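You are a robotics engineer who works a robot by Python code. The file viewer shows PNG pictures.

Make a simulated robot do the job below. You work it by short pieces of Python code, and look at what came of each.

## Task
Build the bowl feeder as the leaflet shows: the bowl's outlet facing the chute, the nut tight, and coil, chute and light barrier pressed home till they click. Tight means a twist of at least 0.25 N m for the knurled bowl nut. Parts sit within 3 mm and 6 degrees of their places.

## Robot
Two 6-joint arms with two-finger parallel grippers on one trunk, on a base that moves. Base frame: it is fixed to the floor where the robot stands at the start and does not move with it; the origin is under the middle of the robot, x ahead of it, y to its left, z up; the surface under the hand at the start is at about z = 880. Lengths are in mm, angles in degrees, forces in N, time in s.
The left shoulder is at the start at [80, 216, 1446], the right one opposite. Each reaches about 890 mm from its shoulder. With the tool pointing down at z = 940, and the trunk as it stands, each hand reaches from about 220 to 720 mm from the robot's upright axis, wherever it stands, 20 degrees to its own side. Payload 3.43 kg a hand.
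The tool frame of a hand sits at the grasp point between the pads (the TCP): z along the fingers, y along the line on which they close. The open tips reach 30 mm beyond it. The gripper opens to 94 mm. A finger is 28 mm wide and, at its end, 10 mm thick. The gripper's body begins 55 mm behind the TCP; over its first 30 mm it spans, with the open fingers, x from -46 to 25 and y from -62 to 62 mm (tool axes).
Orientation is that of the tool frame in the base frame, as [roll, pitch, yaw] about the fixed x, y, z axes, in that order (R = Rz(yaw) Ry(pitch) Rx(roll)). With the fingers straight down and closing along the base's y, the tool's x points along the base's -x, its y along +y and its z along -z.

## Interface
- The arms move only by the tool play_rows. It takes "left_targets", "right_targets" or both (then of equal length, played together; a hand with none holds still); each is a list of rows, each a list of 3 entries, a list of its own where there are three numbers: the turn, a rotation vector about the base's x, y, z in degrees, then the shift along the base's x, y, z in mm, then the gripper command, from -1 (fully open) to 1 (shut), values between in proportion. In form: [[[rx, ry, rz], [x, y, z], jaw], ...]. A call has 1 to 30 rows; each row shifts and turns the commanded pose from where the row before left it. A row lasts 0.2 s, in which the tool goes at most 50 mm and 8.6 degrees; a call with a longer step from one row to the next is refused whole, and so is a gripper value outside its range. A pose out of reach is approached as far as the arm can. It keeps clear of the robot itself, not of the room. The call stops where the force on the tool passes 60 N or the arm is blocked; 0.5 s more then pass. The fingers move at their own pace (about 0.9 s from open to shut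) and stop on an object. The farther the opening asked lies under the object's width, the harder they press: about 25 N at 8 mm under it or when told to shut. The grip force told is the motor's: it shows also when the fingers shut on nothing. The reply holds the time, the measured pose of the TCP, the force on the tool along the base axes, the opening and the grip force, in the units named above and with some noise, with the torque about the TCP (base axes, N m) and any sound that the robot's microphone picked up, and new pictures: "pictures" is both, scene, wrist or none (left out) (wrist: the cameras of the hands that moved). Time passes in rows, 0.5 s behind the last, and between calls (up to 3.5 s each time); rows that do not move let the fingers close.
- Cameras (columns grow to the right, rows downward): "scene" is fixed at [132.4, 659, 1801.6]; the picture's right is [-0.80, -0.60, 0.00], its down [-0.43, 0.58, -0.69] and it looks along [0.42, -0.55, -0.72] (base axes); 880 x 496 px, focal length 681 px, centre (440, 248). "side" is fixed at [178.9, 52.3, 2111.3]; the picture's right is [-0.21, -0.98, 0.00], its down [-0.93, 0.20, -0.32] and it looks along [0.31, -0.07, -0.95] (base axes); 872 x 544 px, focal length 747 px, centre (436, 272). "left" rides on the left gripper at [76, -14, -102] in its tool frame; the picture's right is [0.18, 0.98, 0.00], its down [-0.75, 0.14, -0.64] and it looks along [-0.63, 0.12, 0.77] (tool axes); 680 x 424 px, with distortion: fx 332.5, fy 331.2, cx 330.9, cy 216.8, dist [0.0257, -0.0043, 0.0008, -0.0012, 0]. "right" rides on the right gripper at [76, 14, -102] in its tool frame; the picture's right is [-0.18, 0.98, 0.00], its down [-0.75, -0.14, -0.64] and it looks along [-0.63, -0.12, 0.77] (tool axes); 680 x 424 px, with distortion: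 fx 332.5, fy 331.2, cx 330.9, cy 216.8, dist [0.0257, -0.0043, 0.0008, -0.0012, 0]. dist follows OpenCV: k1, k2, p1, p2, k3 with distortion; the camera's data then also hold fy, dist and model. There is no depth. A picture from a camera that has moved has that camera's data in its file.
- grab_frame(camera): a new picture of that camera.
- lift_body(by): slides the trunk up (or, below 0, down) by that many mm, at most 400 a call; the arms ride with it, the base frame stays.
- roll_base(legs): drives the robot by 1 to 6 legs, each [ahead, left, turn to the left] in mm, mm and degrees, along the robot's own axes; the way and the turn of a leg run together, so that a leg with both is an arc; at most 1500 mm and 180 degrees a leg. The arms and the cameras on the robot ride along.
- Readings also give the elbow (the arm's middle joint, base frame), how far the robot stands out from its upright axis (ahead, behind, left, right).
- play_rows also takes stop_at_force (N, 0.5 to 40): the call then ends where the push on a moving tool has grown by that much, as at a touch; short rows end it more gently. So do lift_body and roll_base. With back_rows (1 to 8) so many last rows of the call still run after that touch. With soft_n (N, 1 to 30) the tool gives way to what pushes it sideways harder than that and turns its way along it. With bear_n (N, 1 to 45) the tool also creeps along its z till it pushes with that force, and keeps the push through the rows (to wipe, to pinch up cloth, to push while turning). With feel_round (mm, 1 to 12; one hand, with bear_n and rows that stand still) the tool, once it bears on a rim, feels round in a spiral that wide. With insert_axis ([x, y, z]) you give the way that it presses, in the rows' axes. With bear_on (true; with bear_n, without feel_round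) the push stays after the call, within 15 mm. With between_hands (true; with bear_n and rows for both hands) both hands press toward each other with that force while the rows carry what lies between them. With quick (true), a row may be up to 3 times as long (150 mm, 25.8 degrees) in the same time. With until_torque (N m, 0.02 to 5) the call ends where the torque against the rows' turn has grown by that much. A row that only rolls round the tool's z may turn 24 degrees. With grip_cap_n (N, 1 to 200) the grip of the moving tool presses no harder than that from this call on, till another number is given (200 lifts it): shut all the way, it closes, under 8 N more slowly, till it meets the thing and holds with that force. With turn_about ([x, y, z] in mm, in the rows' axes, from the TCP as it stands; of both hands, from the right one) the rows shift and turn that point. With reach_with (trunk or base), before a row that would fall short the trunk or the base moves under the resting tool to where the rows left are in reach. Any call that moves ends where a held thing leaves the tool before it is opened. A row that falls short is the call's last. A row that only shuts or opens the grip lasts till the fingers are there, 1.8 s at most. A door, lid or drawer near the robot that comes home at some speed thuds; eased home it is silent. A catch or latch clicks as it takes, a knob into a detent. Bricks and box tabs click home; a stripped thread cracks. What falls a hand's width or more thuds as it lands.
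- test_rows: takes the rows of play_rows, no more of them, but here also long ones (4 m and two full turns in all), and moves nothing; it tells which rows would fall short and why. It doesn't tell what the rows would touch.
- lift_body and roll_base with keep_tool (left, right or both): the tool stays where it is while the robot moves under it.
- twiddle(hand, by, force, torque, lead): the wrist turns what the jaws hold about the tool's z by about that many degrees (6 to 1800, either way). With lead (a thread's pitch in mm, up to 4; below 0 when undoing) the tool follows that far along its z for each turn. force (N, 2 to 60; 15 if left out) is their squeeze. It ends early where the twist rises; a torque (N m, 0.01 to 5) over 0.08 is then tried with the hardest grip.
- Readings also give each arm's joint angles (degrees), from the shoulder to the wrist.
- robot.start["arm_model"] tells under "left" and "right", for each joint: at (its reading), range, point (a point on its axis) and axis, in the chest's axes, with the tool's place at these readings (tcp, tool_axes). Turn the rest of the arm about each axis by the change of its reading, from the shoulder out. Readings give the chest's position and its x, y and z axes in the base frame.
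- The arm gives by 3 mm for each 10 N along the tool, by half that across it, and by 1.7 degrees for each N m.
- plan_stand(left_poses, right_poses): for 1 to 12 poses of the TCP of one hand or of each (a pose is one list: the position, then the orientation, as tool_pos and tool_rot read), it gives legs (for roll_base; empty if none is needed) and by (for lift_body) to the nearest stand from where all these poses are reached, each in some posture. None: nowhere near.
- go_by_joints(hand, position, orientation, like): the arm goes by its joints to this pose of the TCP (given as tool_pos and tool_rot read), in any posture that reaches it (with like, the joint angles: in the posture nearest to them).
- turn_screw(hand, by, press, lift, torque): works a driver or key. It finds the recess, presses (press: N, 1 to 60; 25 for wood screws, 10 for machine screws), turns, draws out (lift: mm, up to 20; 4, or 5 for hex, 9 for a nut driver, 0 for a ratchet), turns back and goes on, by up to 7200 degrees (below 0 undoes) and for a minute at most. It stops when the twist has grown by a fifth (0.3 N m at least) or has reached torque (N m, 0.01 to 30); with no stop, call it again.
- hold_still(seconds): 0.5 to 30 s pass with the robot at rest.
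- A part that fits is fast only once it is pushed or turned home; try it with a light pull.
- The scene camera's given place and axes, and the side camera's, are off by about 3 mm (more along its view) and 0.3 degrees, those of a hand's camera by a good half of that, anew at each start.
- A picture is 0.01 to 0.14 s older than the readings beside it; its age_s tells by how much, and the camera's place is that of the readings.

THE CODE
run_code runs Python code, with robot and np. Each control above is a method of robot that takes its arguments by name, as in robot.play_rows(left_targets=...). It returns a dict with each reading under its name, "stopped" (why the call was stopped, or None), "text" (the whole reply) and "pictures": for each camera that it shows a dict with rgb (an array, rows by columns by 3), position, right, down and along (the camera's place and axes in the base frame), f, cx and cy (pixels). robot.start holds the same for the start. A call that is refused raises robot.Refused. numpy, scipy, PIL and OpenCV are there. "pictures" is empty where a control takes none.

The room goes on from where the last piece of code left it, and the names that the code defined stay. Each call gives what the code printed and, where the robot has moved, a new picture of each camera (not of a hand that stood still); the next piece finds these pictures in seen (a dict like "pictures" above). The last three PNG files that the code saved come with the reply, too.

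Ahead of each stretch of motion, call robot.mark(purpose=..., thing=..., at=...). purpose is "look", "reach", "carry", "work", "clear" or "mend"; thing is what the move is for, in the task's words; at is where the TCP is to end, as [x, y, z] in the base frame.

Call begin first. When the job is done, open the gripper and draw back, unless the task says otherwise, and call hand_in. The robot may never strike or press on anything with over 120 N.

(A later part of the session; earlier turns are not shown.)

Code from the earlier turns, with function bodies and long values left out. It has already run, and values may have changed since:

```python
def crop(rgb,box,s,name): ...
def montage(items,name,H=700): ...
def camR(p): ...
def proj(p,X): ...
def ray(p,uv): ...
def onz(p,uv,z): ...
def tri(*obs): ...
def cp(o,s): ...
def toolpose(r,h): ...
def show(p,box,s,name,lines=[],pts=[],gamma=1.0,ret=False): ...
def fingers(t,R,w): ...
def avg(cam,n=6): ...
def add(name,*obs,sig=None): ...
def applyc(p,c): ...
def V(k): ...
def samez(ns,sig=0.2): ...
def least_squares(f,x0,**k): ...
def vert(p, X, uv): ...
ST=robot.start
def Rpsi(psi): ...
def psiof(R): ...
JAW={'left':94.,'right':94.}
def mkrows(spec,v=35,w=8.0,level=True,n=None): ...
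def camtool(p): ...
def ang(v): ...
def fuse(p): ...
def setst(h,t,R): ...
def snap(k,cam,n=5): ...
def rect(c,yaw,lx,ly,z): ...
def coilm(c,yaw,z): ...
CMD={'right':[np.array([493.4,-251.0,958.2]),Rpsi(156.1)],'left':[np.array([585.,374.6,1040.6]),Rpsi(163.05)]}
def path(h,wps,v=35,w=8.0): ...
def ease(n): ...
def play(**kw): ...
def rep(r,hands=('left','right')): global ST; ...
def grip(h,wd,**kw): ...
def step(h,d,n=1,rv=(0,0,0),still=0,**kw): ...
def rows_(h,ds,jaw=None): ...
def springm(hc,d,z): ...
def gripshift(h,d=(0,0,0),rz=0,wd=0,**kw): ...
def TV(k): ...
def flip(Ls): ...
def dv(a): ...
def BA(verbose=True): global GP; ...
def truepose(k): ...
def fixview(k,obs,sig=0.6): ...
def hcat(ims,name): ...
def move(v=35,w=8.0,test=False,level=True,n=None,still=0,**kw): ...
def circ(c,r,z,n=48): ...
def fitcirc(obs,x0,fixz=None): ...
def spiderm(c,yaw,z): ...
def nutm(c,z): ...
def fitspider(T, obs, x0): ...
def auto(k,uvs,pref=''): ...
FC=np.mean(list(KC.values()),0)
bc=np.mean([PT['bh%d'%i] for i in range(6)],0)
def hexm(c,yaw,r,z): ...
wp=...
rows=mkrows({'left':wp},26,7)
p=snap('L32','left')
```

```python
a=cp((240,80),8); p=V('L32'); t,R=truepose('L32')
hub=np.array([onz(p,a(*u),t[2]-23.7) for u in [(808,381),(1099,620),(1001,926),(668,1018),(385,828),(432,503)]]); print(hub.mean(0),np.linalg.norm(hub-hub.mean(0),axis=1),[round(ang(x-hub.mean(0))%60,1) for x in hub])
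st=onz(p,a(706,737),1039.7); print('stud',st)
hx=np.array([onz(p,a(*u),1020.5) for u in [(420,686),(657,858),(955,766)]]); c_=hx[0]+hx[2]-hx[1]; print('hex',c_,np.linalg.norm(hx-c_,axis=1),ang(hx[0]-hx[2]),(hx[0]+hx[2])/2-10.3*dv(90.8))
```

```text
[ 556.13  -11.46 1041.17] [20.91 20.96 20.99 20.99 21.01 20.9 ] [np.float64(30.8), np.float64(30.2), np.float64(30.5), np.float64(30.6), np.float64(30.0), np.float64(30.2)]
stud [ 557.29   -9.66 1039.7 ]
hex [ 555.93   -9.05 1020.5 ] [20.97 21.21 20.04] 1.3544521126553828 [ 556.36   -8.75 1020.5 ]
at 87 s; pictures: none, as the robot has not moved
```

```python
r=rep(play(**rows_('left',[(0,1.6,-1,0.3),(0,0,-1.5),(0,0,-2)]+[(0,0,-3)]*8),stop_at_force=12),['left'])
p=snap('L33','left')
show(p,(240,80,430,240),8,'a.png',gamma=1.0)
```

```text
t 89.6 stopped stopped in row 11 (left hand): the force on the tool changed by as much as was asked; the commanded pose now lies on the row's line, as far along as the tool got {'stopped in row 11 (left hand)': "the force on the tool changed by as much as was asked; the commanded pose now lies on the row's line, as far along as the tool got"} chest [-14.3, -0.3, 1503.9]
  left [ 556.8   -8.3 1048.5] psi 271.1 tilt [ 0.2 -0.1] dev [0. 0. 0.] F [0.7, -1.5, -4.4] T [-0.06, -0.07, -0.04] w 48.8 g 24.6
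L33 pose [ 557.81   -8.29 1047.67] 271.08 [ 0.22 -0.08]
at 90 s; pictures: scene, left, side, a.png
```

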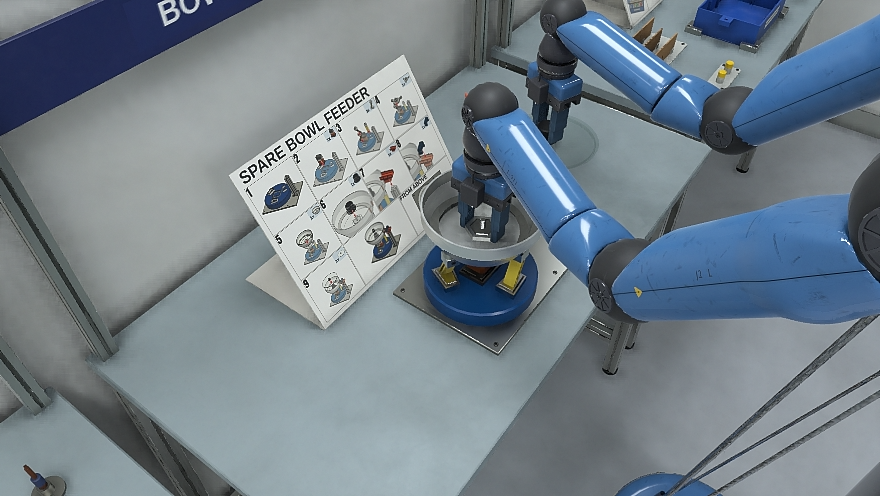

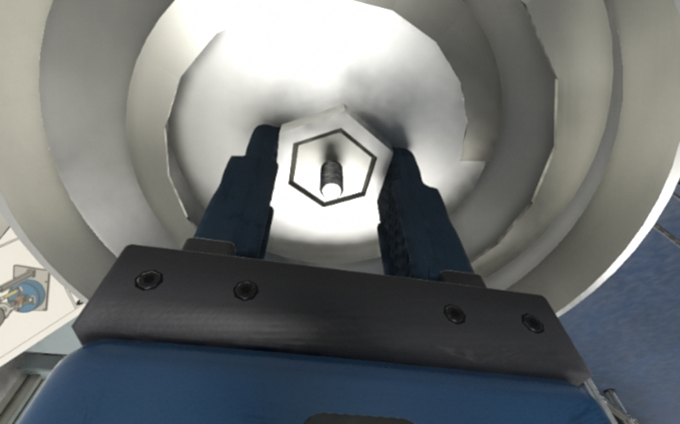

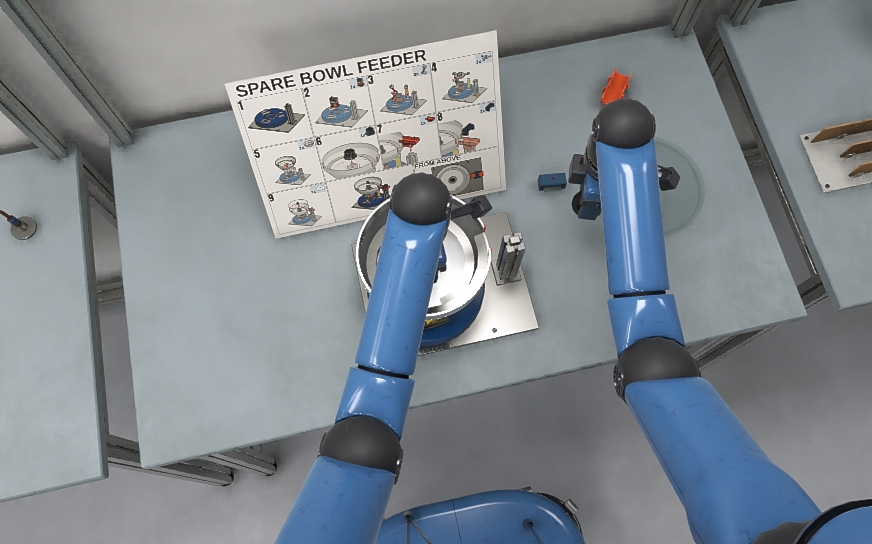

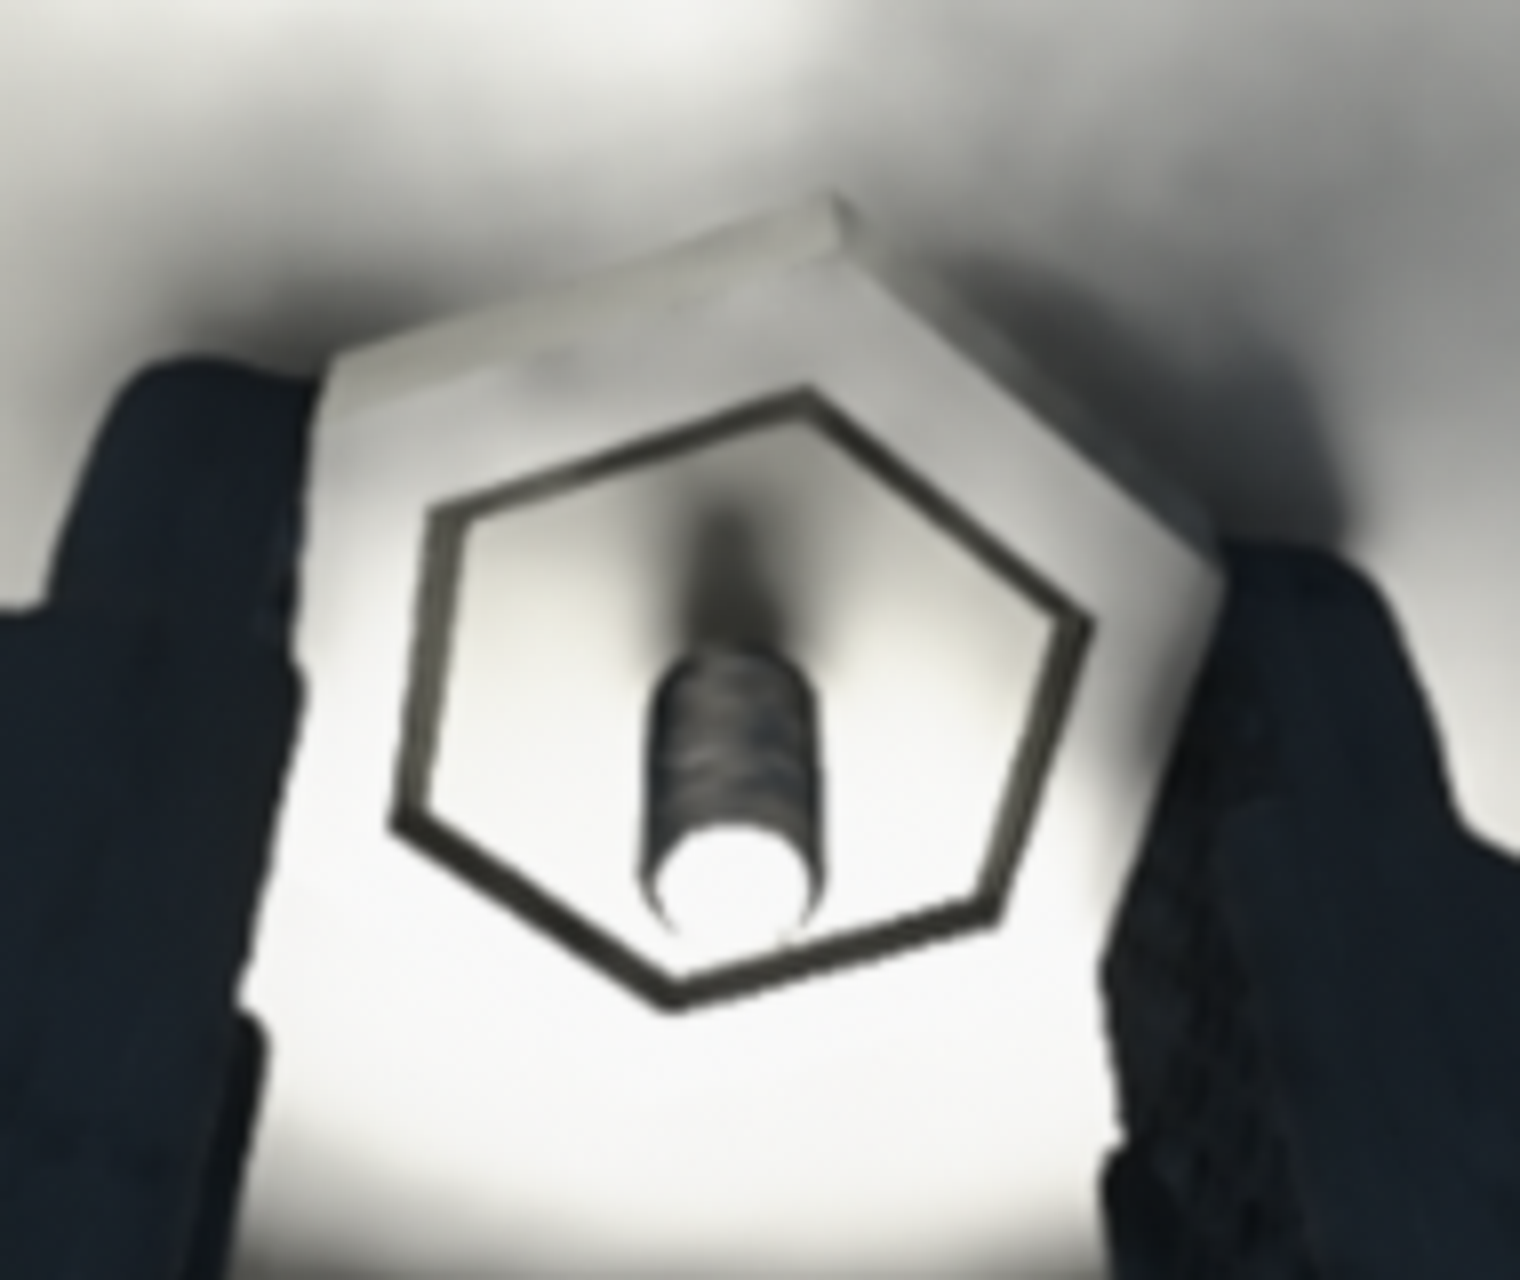

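```python
CMD['left']=[np.array([557.7,-9.0,1046.5]),Rpsi(271.1)]
CMD['right']=[np.array([600.8,-282.8,1057.0]),Rpsi(250.3)]
robot.mark(purpose='clear',thing='bowl',at=[520,370,1060])
grip('left',62)
wl=[((560,-8,1095),270),((578,35,1118),262),((602,130,1118),243),((575,270,1095),218),((520,370,1060),200)]
wr=[((606,-275,1085),253),((614,-230,1116),262),((606,-120,1121),285),((572,-32,1116),305),((FC[0]+0.3,FC[1],1086),310)]
rows=mkrows({'left':wl,'right':wr}); 
print(np.c_[CMD['left'][0]+np.cumsum([x[1] for x in rows['left_targets']],0),CMD['right'][0]+np.cumsum([x[1] for x in rows['right_targets']],0)])
move(left=wl,right=wr,test=True)
```

```text
t 90.4 stopped None {'left_mean force': [-0.07, -0.71, -1.15], 'right_mean force': [0.19, 0.01, -0.68]} chest [-14.5, -0.5, 1503.2]
  left [ 558.5   -7.5 1047.3] psi 271.1 tilt [ 0.2 -0.1] dev [0.8 1.5 0.8] F [0.4, 0.6, 1.0] T [-0.02, 0.0, 0.02] w 61.5 g 0.1
[[ 557.87   -8.94 1061.29  602.39 -281.56 1066.15]
 [ 559.19   -8.38 1087.44  605.6  -275.92 1083.16]
 [ 566.82    6.08 1109.49  610.11 -260.78 1101.23]
 [ 580.     40.96 1118.    613.67 -237.8  1114.28]
 [ 591.21   73.81 1118.    613.78 -215.12 1117.38]
 [ 600.    108.18 1118.    612.7  -190.83 1119.04]
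 [ 601.7   142.1  1117.72  610.84 -165.5  1120.19]
 [ 598.07  176.3  1114.43  608.38 -140.2  1120.83]
 [ 591.3   210.52 1108.46  605.39 -115.91 1120.99]
 [ 582.63  243.92 1101.11  598.91  -91.08 1120.57]
 [ 573.22  275.63 1093.65  589.12  -66.39 1119.48]
 [ 560.69  305.84 1085.07  578.43  -44.21 1117.66]
 [ 544.36  334.86 1074.81  569.08  -26.77 1113.38]
 [ 530.33  355.85 1066.25  562.53  -16.49 1098.77]
 [ 522.42  366.76 1061.46  559.04  -11.82 1088.9 ]
 [ 520.    370.   1060.    558.    -10.53 1086.  ]]
16 every row is in reach
at 90 s; pictures: scene, left, side
```

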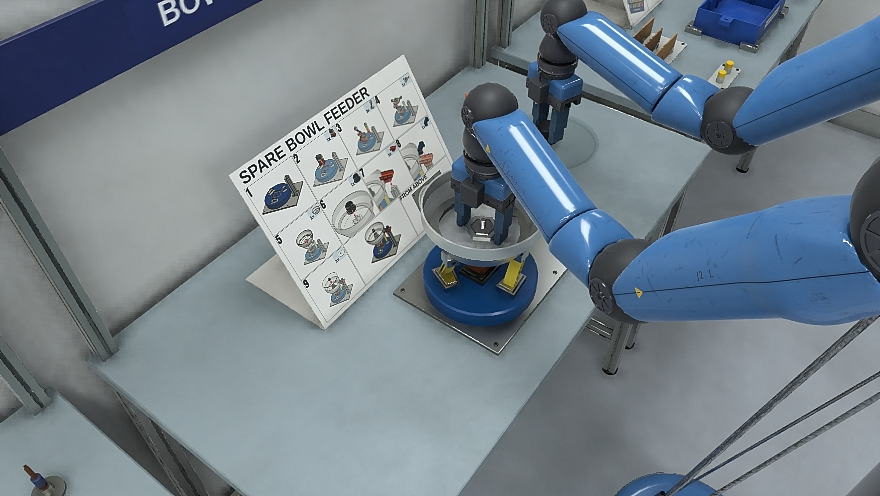

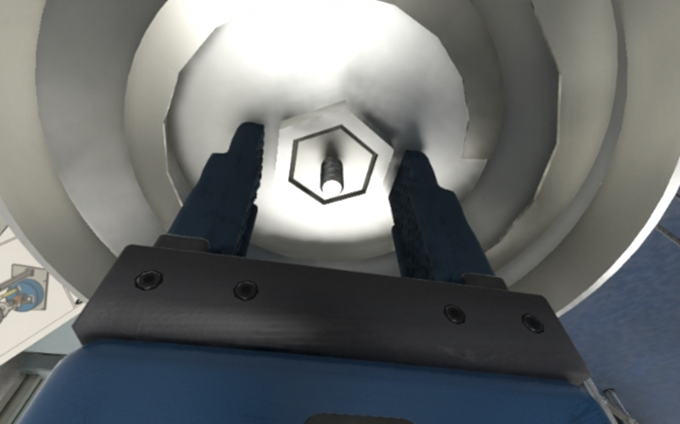

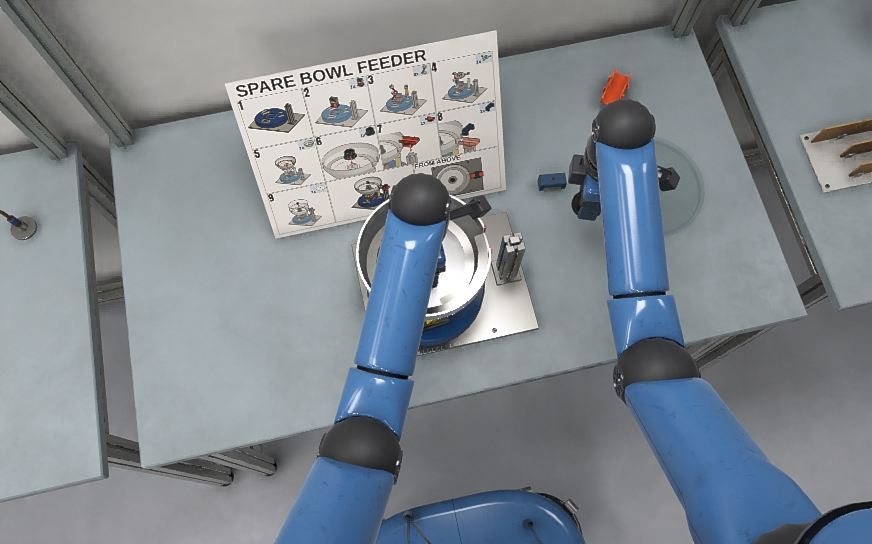

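```python
robot.mark(purpose='carry',thing='knurled bowl nut',at=[FC[0],FC[1],1075])
move(left=wl,right=wr,still=1)
p=snap('R34','right'); snap('C34','scene'); snap('S34','side'); snap('L34','left')
MB=[hexm(FC,30.8,21,1022),hexm(FC,30.8,28.3,1022),hexm(FC,30.8,28.3,1014.2),circ(FC,100,1070.5,96)]
show(p,(240,50,430,230),7,'a.png',MB,gamma=1.0)
show(p,(240,50,430,150),7,'b.png',gamma=1.0)
```

```text
t 94.1 stopped None {} chest [-14.6, -0.8, 1503.2]
  left [ 518.6  371.2 1061.6] psi 200.2 tilt [ 0.23 -0.34] dev [-1.4  1.2  1.6] F [-0.5, -0.8, 0.3] T [0.0, 0.02, 0.03] w 61.5 g 0.2
  right [ 555.2  -10.7 1086.5] psi 309.8 tilt [-0.14  0.01] dev [-2.8  -0.17  0.5 ] F [0.4, -0.1, -1.2] T [0.01, -0.03, 0.01] w 36.9 g 25.0
R34 pose [ 556.07  -11.08 1086.86] 309.78 [-0.12 -0.06]
L34 pose [ 518.3   371.05 1061.49] 200.1 [ 0.16 -0.4 ]
at 94 s; pictures: scene, right, left, side, a.png, b.png
```

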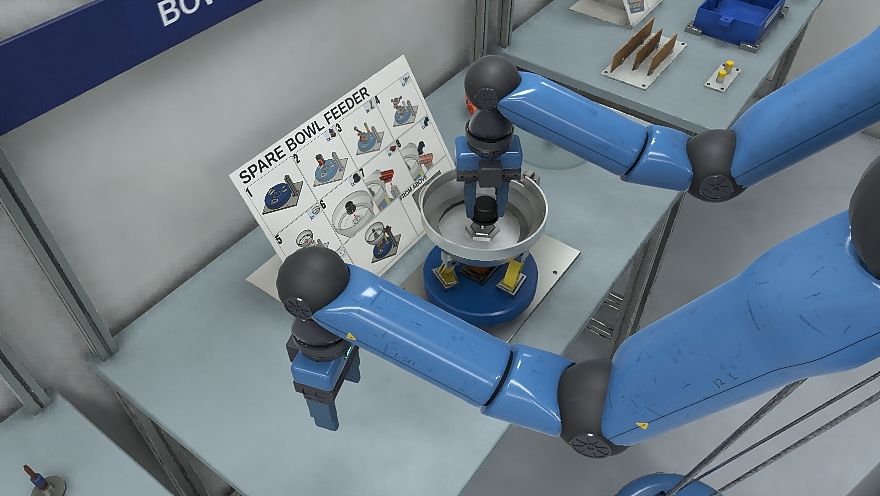

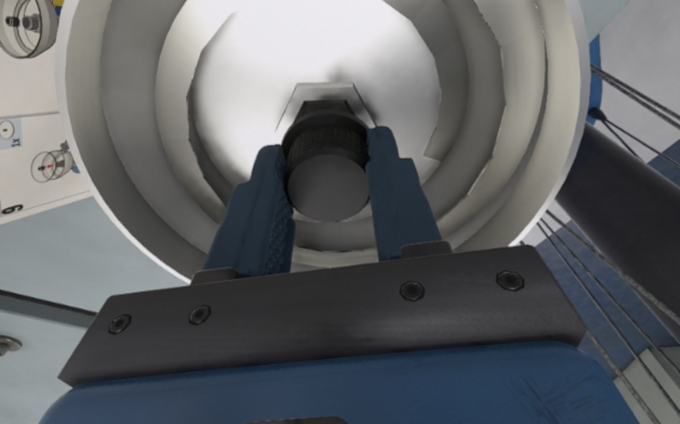

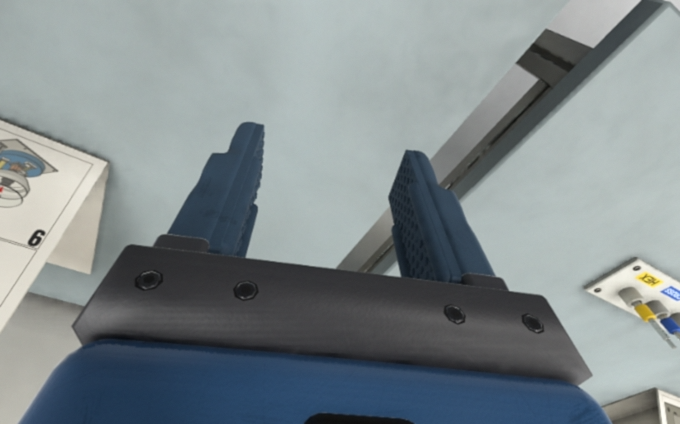

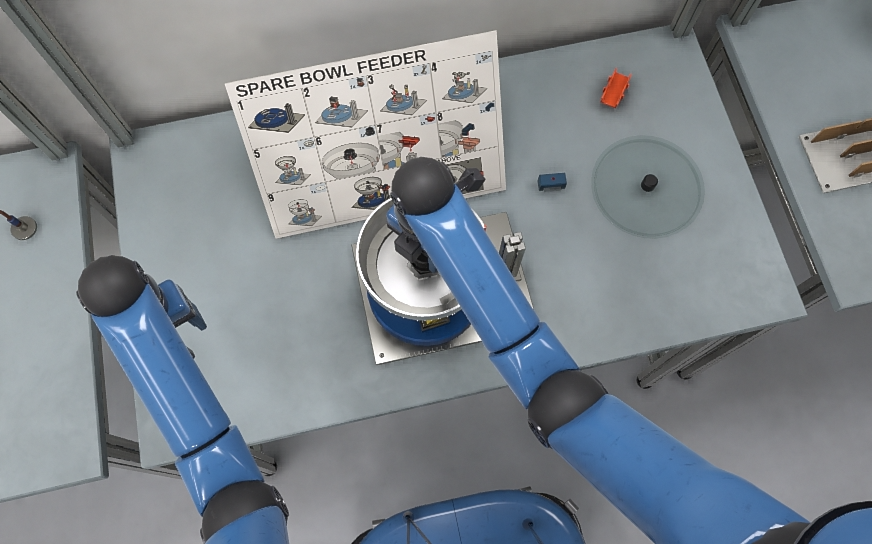

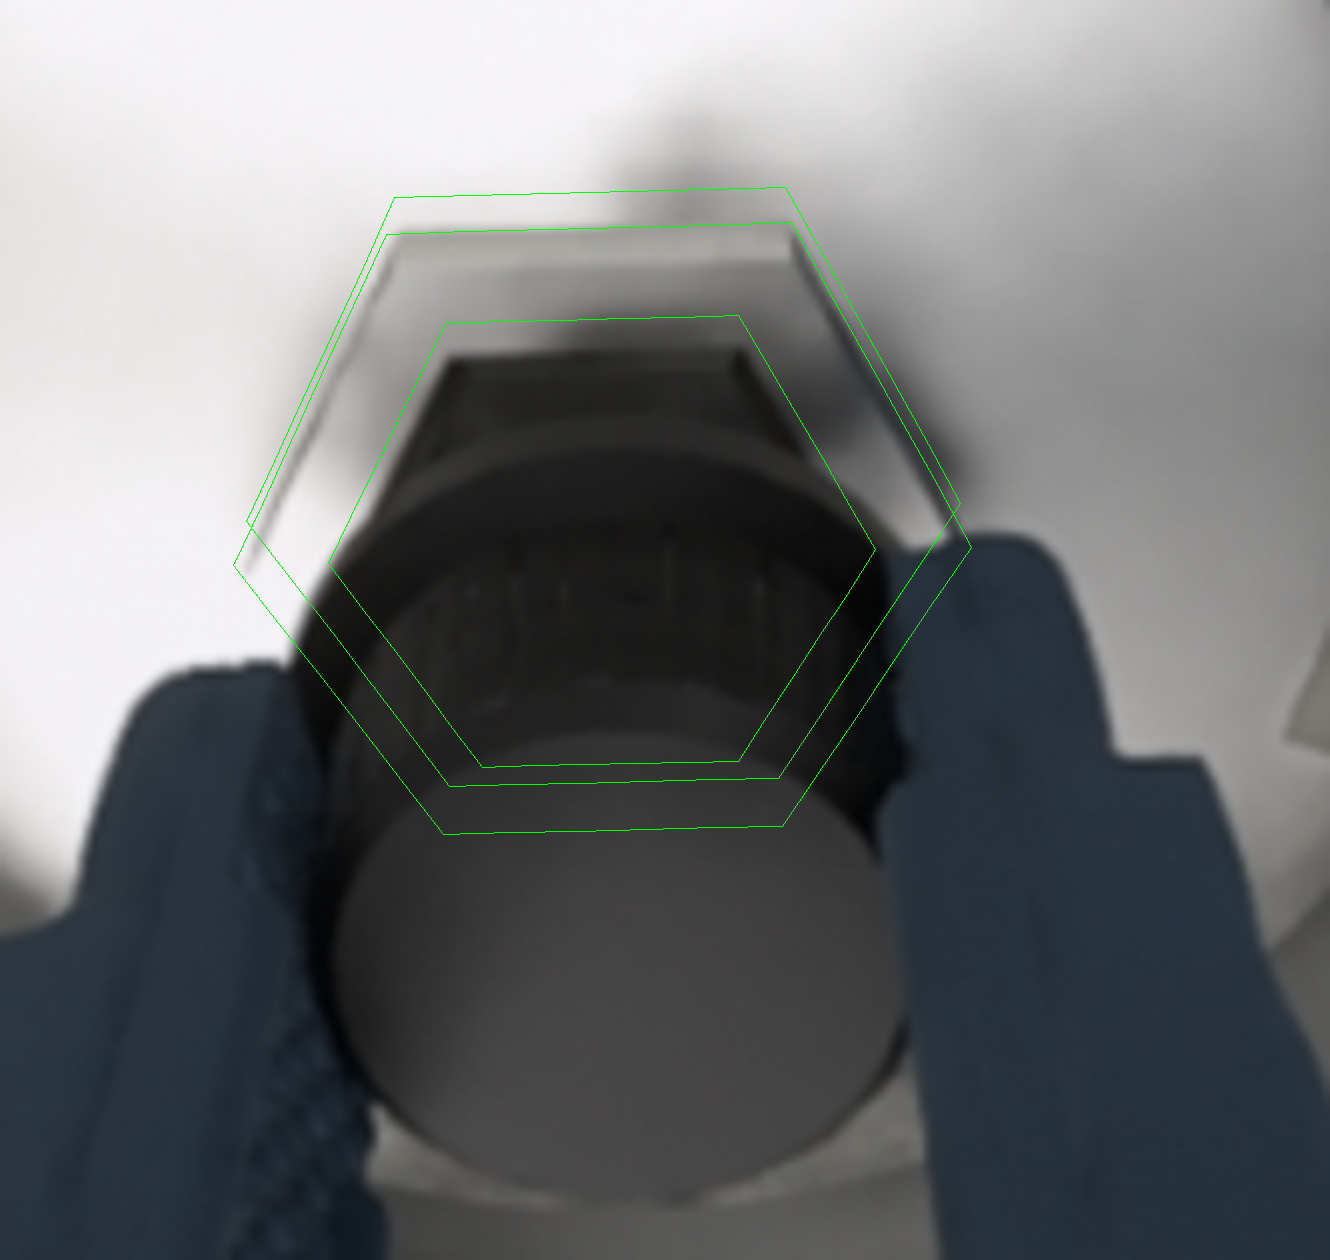

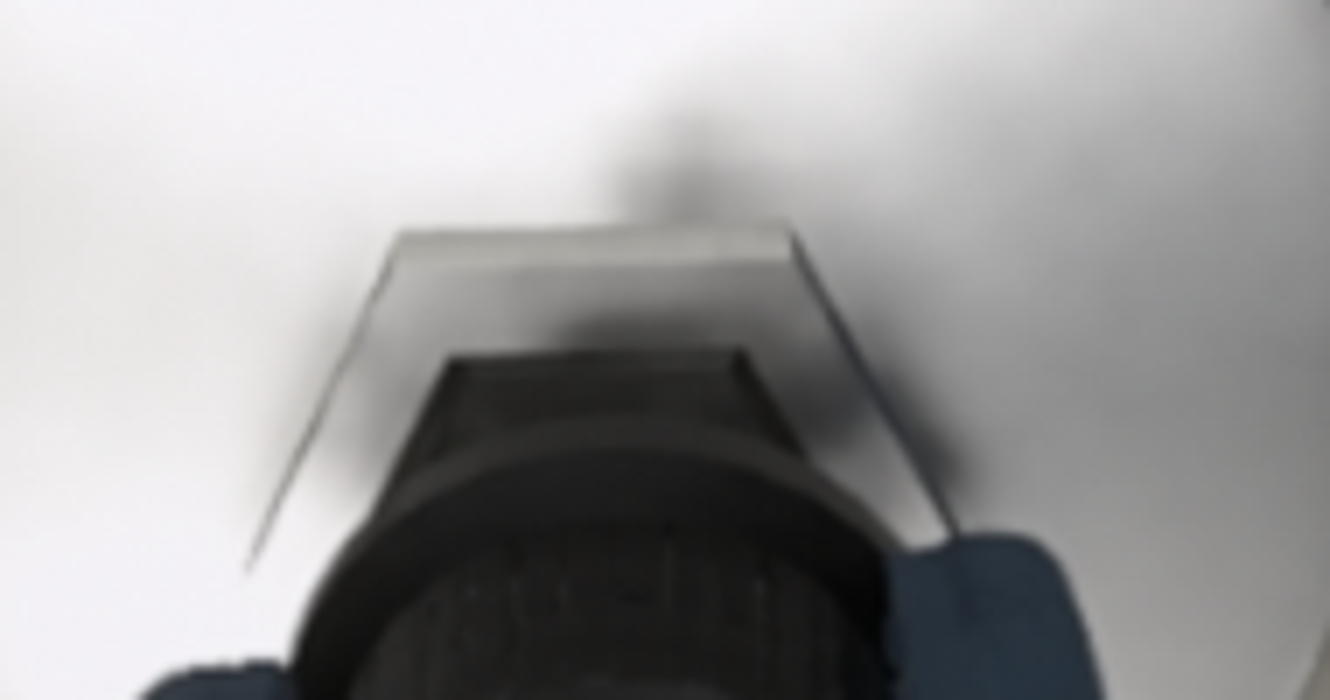

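```python
from scipy.ndimage import map_coordinates, gaussian_filter
def edgepts(p,c,r,z,angs,rng=5,sign=-1):
    g=gaussian_filter(p['rgb'].astype(float).mean(2),0.6); out=[]
    for t in angs:
        rs=np.arange(r-rng,r+rng,0.05); uv=proj(p,[np.array([c[0],c[1],z])+x*dv(t) for x in rs])
        if uv.min()<2 or uv[:,0].max()>p['rgb'].shape[1]-2 or uv[:,1].max()>p['rgb'].shape[0]-2: continue
        v=map_coordinates(g,[uv[:,1]-.5,uv[:,0]-.5],order=3); d=np.gradient(v)*sign; i=d.argmax()
        if 3<i<len(rs)-4: out.append((t,uv[i],rs[i],d[i]))
    return out
a=cp((240,50),7); p=V('R34'); t,R=truepose('R34')
E=edgepts(p,(556,-8.5),100,1070.5,list(range(0,100,6))+list(range(165,262,6))); print([(e[0],round(e[2],1)) for e in E])
for z in (1021,1022,1023,1024):
    q=np.array([onz(p,a(*u),z) for u in [(448,356),(741,349)]]); print(z,q.mean(0)-18.19*dv(ang(q[0]-q[1])-90),np.linalg.norm(q[0]-q[1]),ang(q[0]-q[1]))
b=cp((220,60),5.5); T=TV('R24')
nt=fitcirc([(T,b(*u)) for u in [(338,470),(390,375),(480,302),(600,272),(720,298),(800,360)]],(0,0,23,37),36.8); print(nt, t)
hcat([show(V('C34'),(410,160,560,280),6,'',MB,ret=True),show(V('S34'),(345,190,500,330),5.5,'',MB,ret=True)],'a.png')
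```

```text
[(6, np.float64(100.6)), (12, np.float64(104.2)), (18, np.float64(101.6)), (24, np.float64(101.6)), (30, np.float64(102.4)), (36, np.float64(101.8)), (42, np.float64(101.8)), (48, np.float64(101.9)), (54, np.float64(102.0)), (60, np.float64(102.0)), (66, np.float64(102.1)), (72, np.float64(100.7)), (78, np.float64(99.3)), (84, np.float64(98.1)), (90, np.float64(103.2)), (96, np.float64(99.5)), (165, np.float64(102.8)), (171, np.float64(96.1)), (177, np.float64(100.9)), (183, np.float64(103.4)), (189, np.float64(102.1)), (201, np.float64(101.1)), (207, np.float64(101.1)), (213, np.float64(101.0)), (219, np.float64(101.0)), (225, np.float64(97.8)), (231, np.float64(100.8)), (237, np.float64(100.8)), (243, np.float64(97.8))]
1021 [ 556.29   -8.14 1021.  ] 21.3165164830013 30.649803710901686
1022 [ 556.45   -8.48 1022.  ] 21.18981365691758 30.649803710901832
1023 [ 556.62   -8.82 1023.  ] 21.06311083083396 30.649803710901832
1024 [ 556.79   -9.16 1024.  ] 20.93640800475034 30.64980371090185
(array([-0.08,  0.13, 22.58, 37.  ]), np.float64(0.24269088051519894)) [ 556.07  -11.08 1086.86]
at 94 s; pictures: a.png
```

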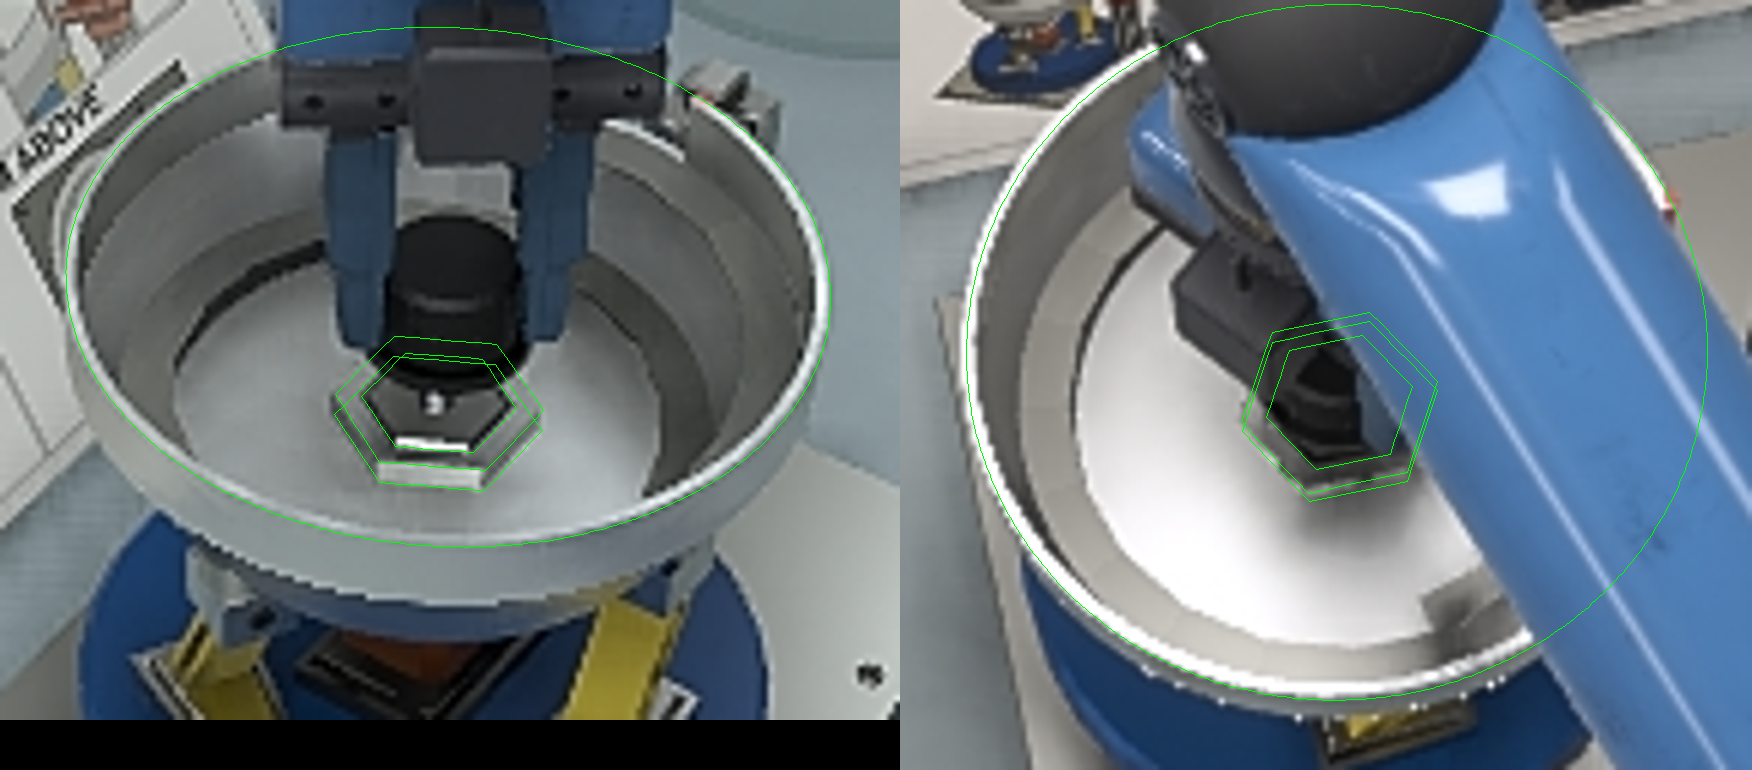

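```python
r=rep(play(**rows_('right',[(-0.7,1.9,-2),(0,0,-2.5),(0,0,-2.5)]+[(0,0,-2.5)]*10),stop_at_force=6),['right'])
p=snap('R35','right')
show(p,(240,50,430,230),7,'a.png',[hexm((556.6,-8.8),30.8,28.3,1023),hexm((556.6,-8.8),30.8,28.3,1015.2)],gamma=1.0)
```

```text
t 95.9 stopped stopped in row 7 (right hand): the force on the tool changed by as much as was asked; the commanded pose now lies on the row's line, as far along as the tool got {'stopped in row 7 (right hand)': "the force on the tool changed by as much as was asked; the commanded pose now lies on the row's line, as far along as the tool got"} chest [-14.6, -0.9, 1503.1]
  right [ 558.2  -10.5 1076.8] psi 309.9 tilt [-0.09 -0.21] dev [0. 0. 0.] F [0.8, -1.1, 0.6] T [-0.07, -0.02, -0.03] w 36.9 g 25.0
R35 pose [ 557.58  -10.05 1076.71] 309.86 [-0.07 -0.2 ]
at 96 s; pictures: scene, right, side, a.png
```

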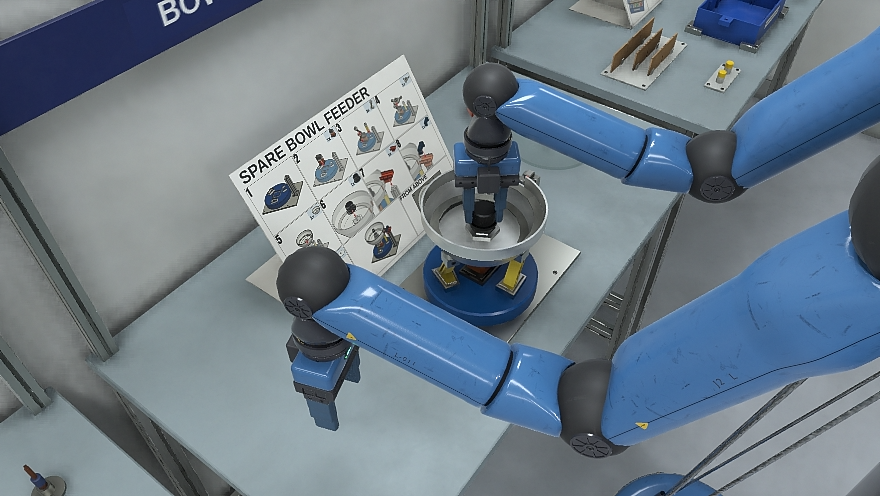

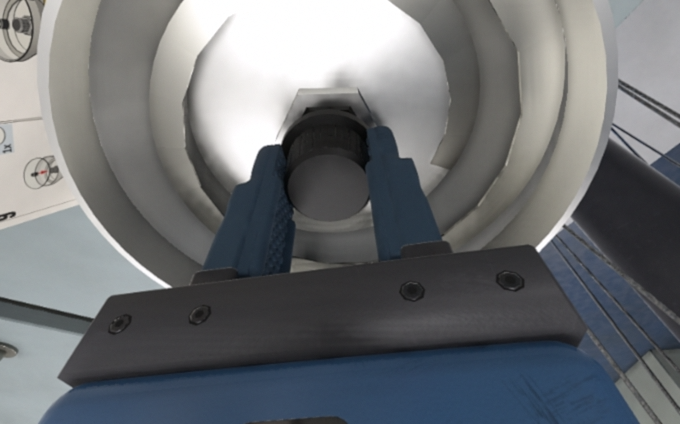

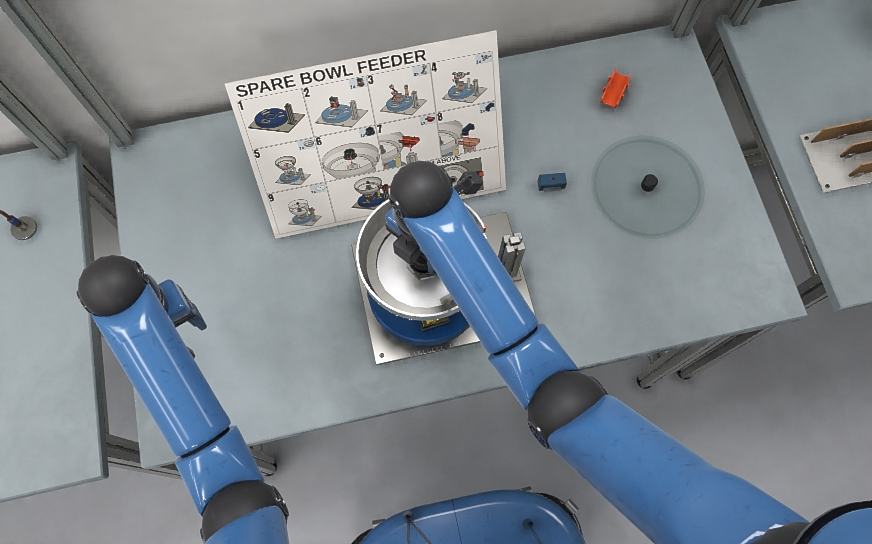

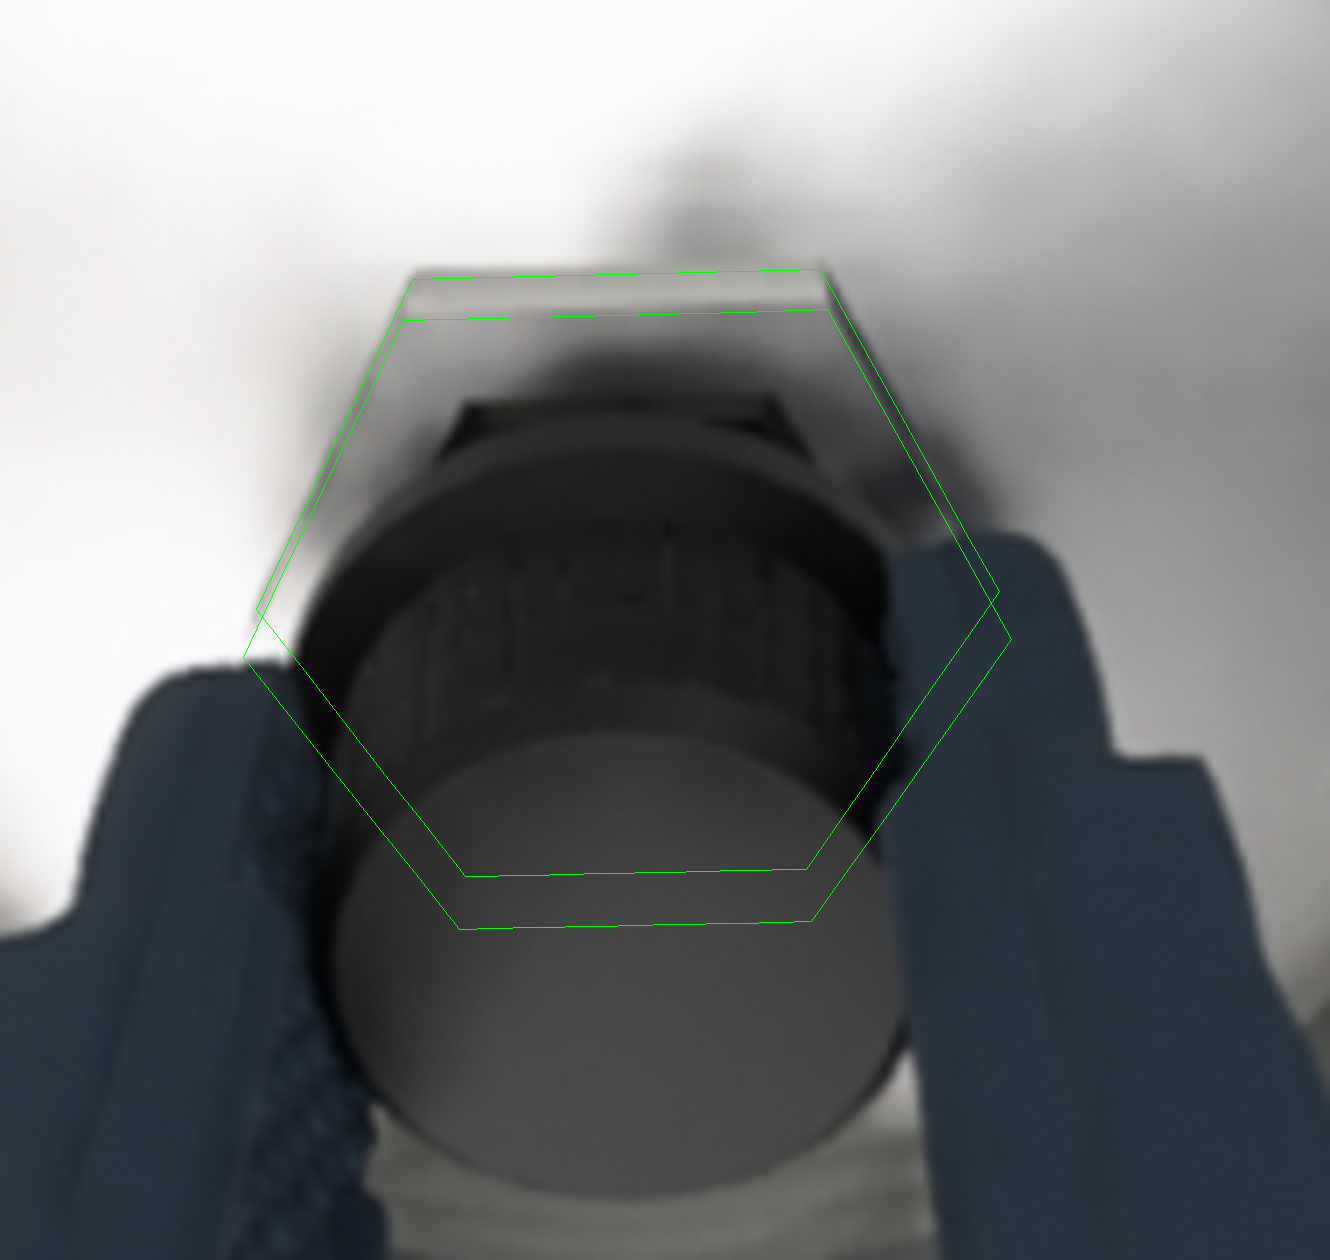

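```python
r=rep(play(**rows_('right',[(-0.6,1.0,0.3),(0,0,-1),(0,0,-1.5)]+[(0,0,-2)]*10),stop_at_force=7),['right'])
p=snap('R36','right')
show(p,(240,50,430,230),7,'a.png',[hexm((556.6,-8.8),30.8,28.3,1023),hexm((556.6,-8.8),30.8,28.3,1015.2)],gamma=1.0)
```

```text
t 98.4 stopped stopped in row 10 (right hand): the force on the tool changed by as much as was asked; the commanded pose now lies on the row's line, as far along as the tool got {'stopped in row 10 (right hand)': "the force on the tool changed by as much as was asked; the commanded pose now lies on the row's line, as far along as the tool got"} chest [-16.0, 0.9, 1504.0]
  right [ 557.4   -9.5 1068.9] psi 309.8 tilt [-0.08 -0.06] dev [0. 0. 0.] F [1.6, -3.6, 0.8] T [0.04, -0.03, -0.02] w 36.9 g 24.7
R36 pose [ 557.59   -9.87 1068.1 ] 309.79 [-0.07 -0.  ]
at 98 s; pictures: scene, right, side, a.png
```

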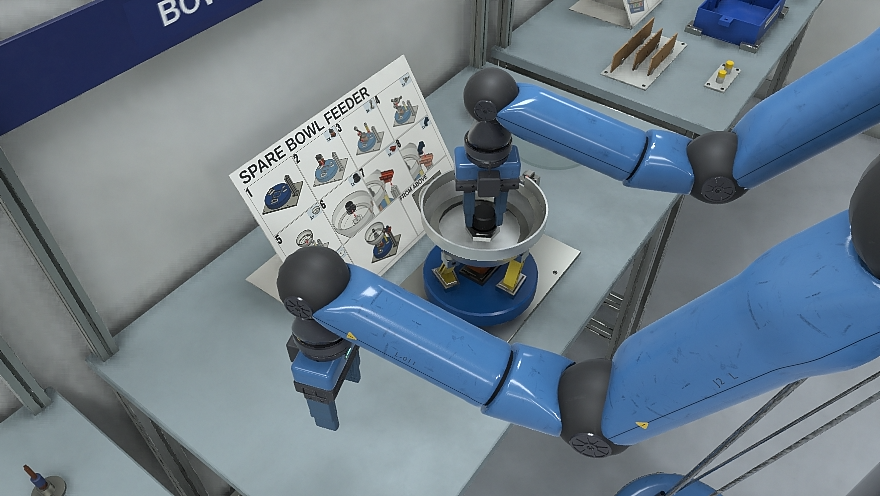

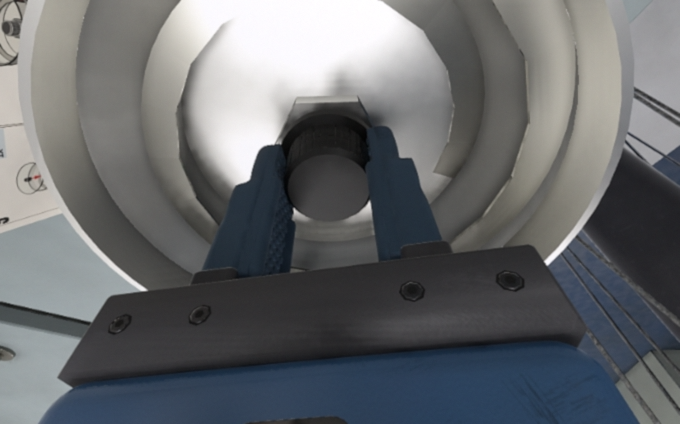

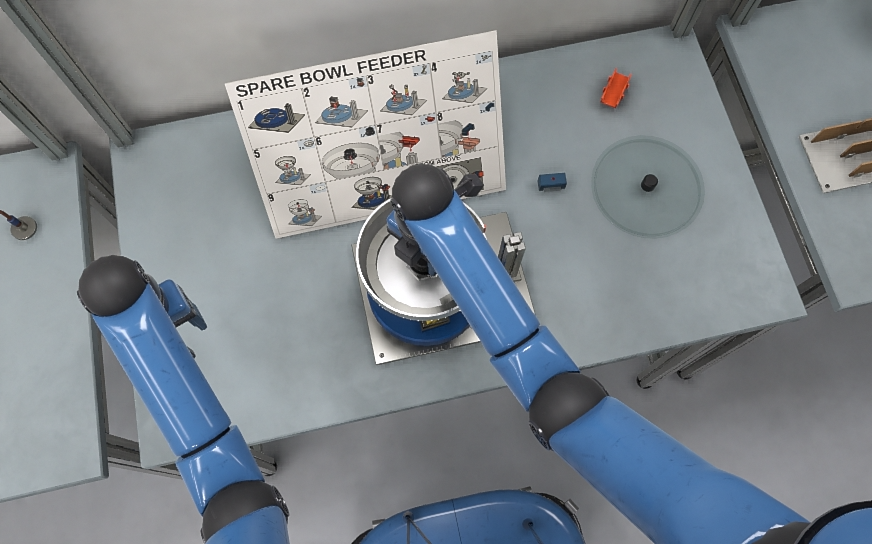

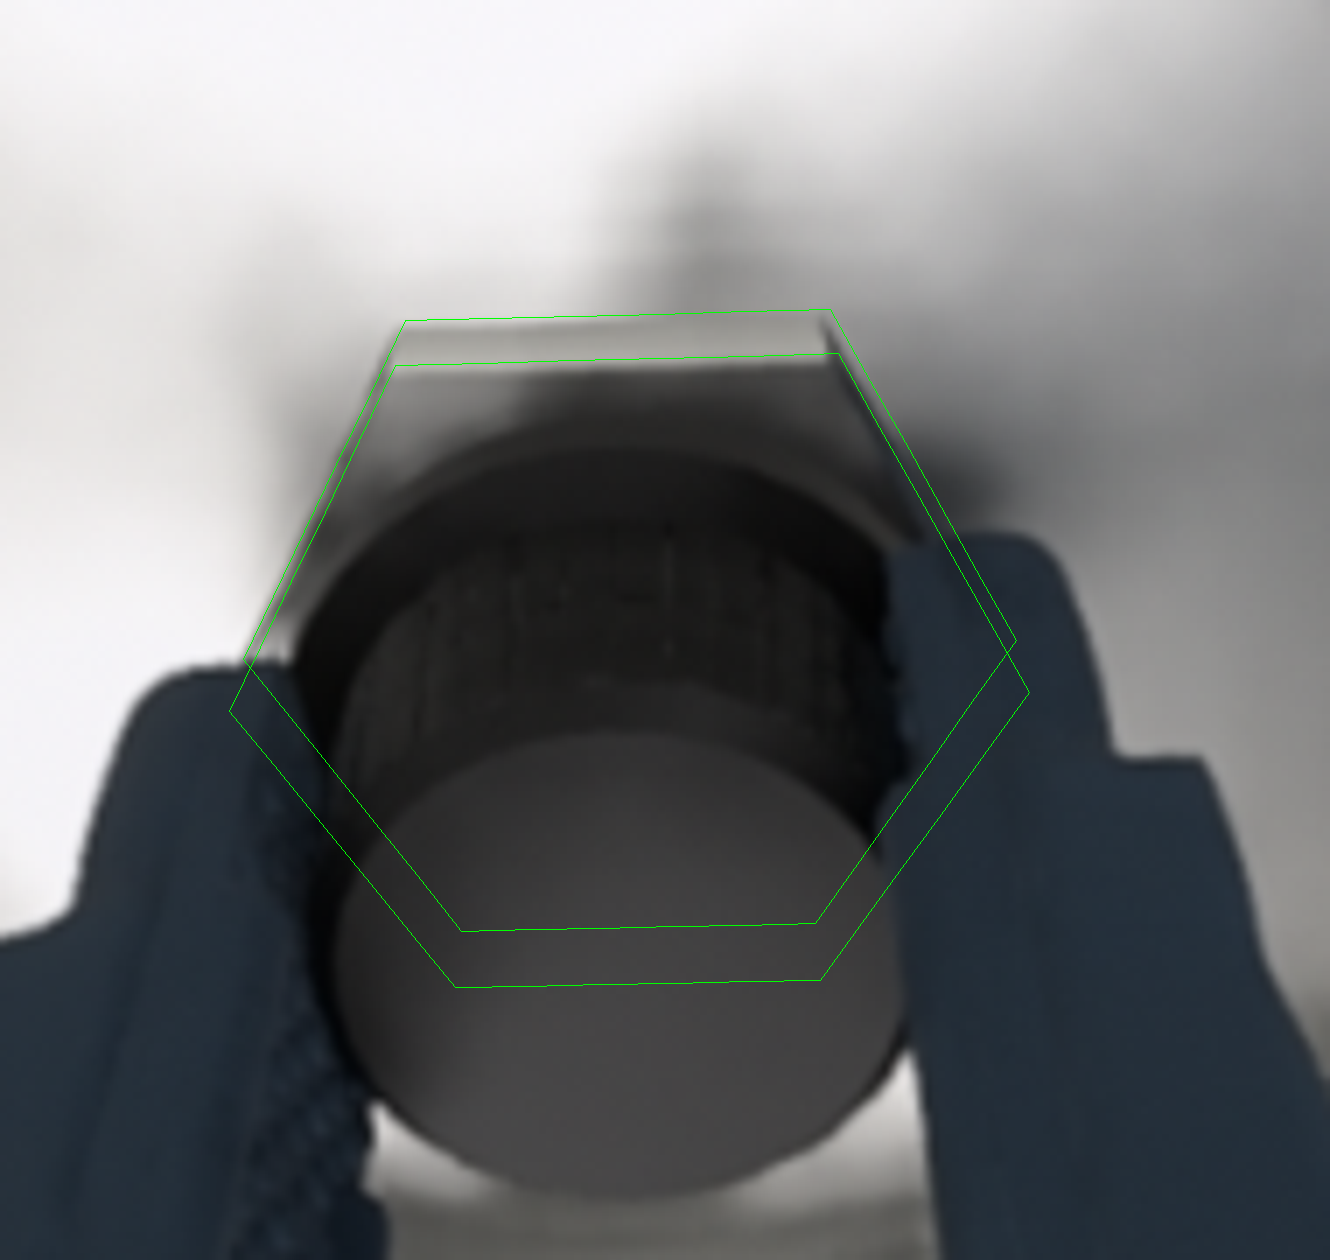

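```python
robot.mark(purpose='work',thing='knurled bowl nut',at=[557.6,-10,1059])
rw=[[[0,0,-6],[0.3,-0.6,0],1.0]]+[[[0,0,-20],[0,0,0],1.0]]*12
r=rep(play(right_targets=rw,bear_n=5,until_torque=0.15),['right']); print(r['text'][-500:])
p=snap('R37','right'); q=snap('C37','scene')
hcat([show(p,(240,50,430,230),4.5,'',[hexm(FC,30.8,28.3,1022),hexm(FC,30.8,28.3,1014.2)],ret=True),show(q,(410,160,560,300),6,'',MB[3:],ret=True)],'a.png')
```

```text
t 101.9 stopped None {} chest [-16.0, 1.1, 1504.1]
  right [ 557.7   -9.5 1065.1] psi 64.0 tilt [-0.09 -0.18] dev [0. 0. 0.] F [2.6, -2.0, 5.2] T [-0.02, 0.09, 0.05] w 36.9 g 24.9
 -2.0, 5.2]
right_torque: [-0.02, 0.09, 0.05]
right_width: 36.9
right_grasp_force: 24.9
right_joint angles: [-22.9, 31.3, 0.0, 75.9, -0.2, -107.3, 138.8]
right_elbow: [267.8, -129.6, 1214.8]
right joints allow a turn about the tool's z of: [30.0, -310.0]
trunk travel left (down, up): [-835.0, 5.0]
robot x, y, heading: [-13.9, 1.4, 0.0]
stands out: [644.0, 346.0, 425.0, 309.0]
chest position: [-16.0, 1.1, 1504.1]
chest axes: [[1.0, -0.0001, -0.0003], [0.0001, 1.0, 0.0002], [0.0003, -0.0002, 1.0]]
R37 pose [ 558.06   -9.3  1066.3 ] 63.98 [-0.02 -0.15]
at 102 s; pictures: scene, right, side, a.png
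```

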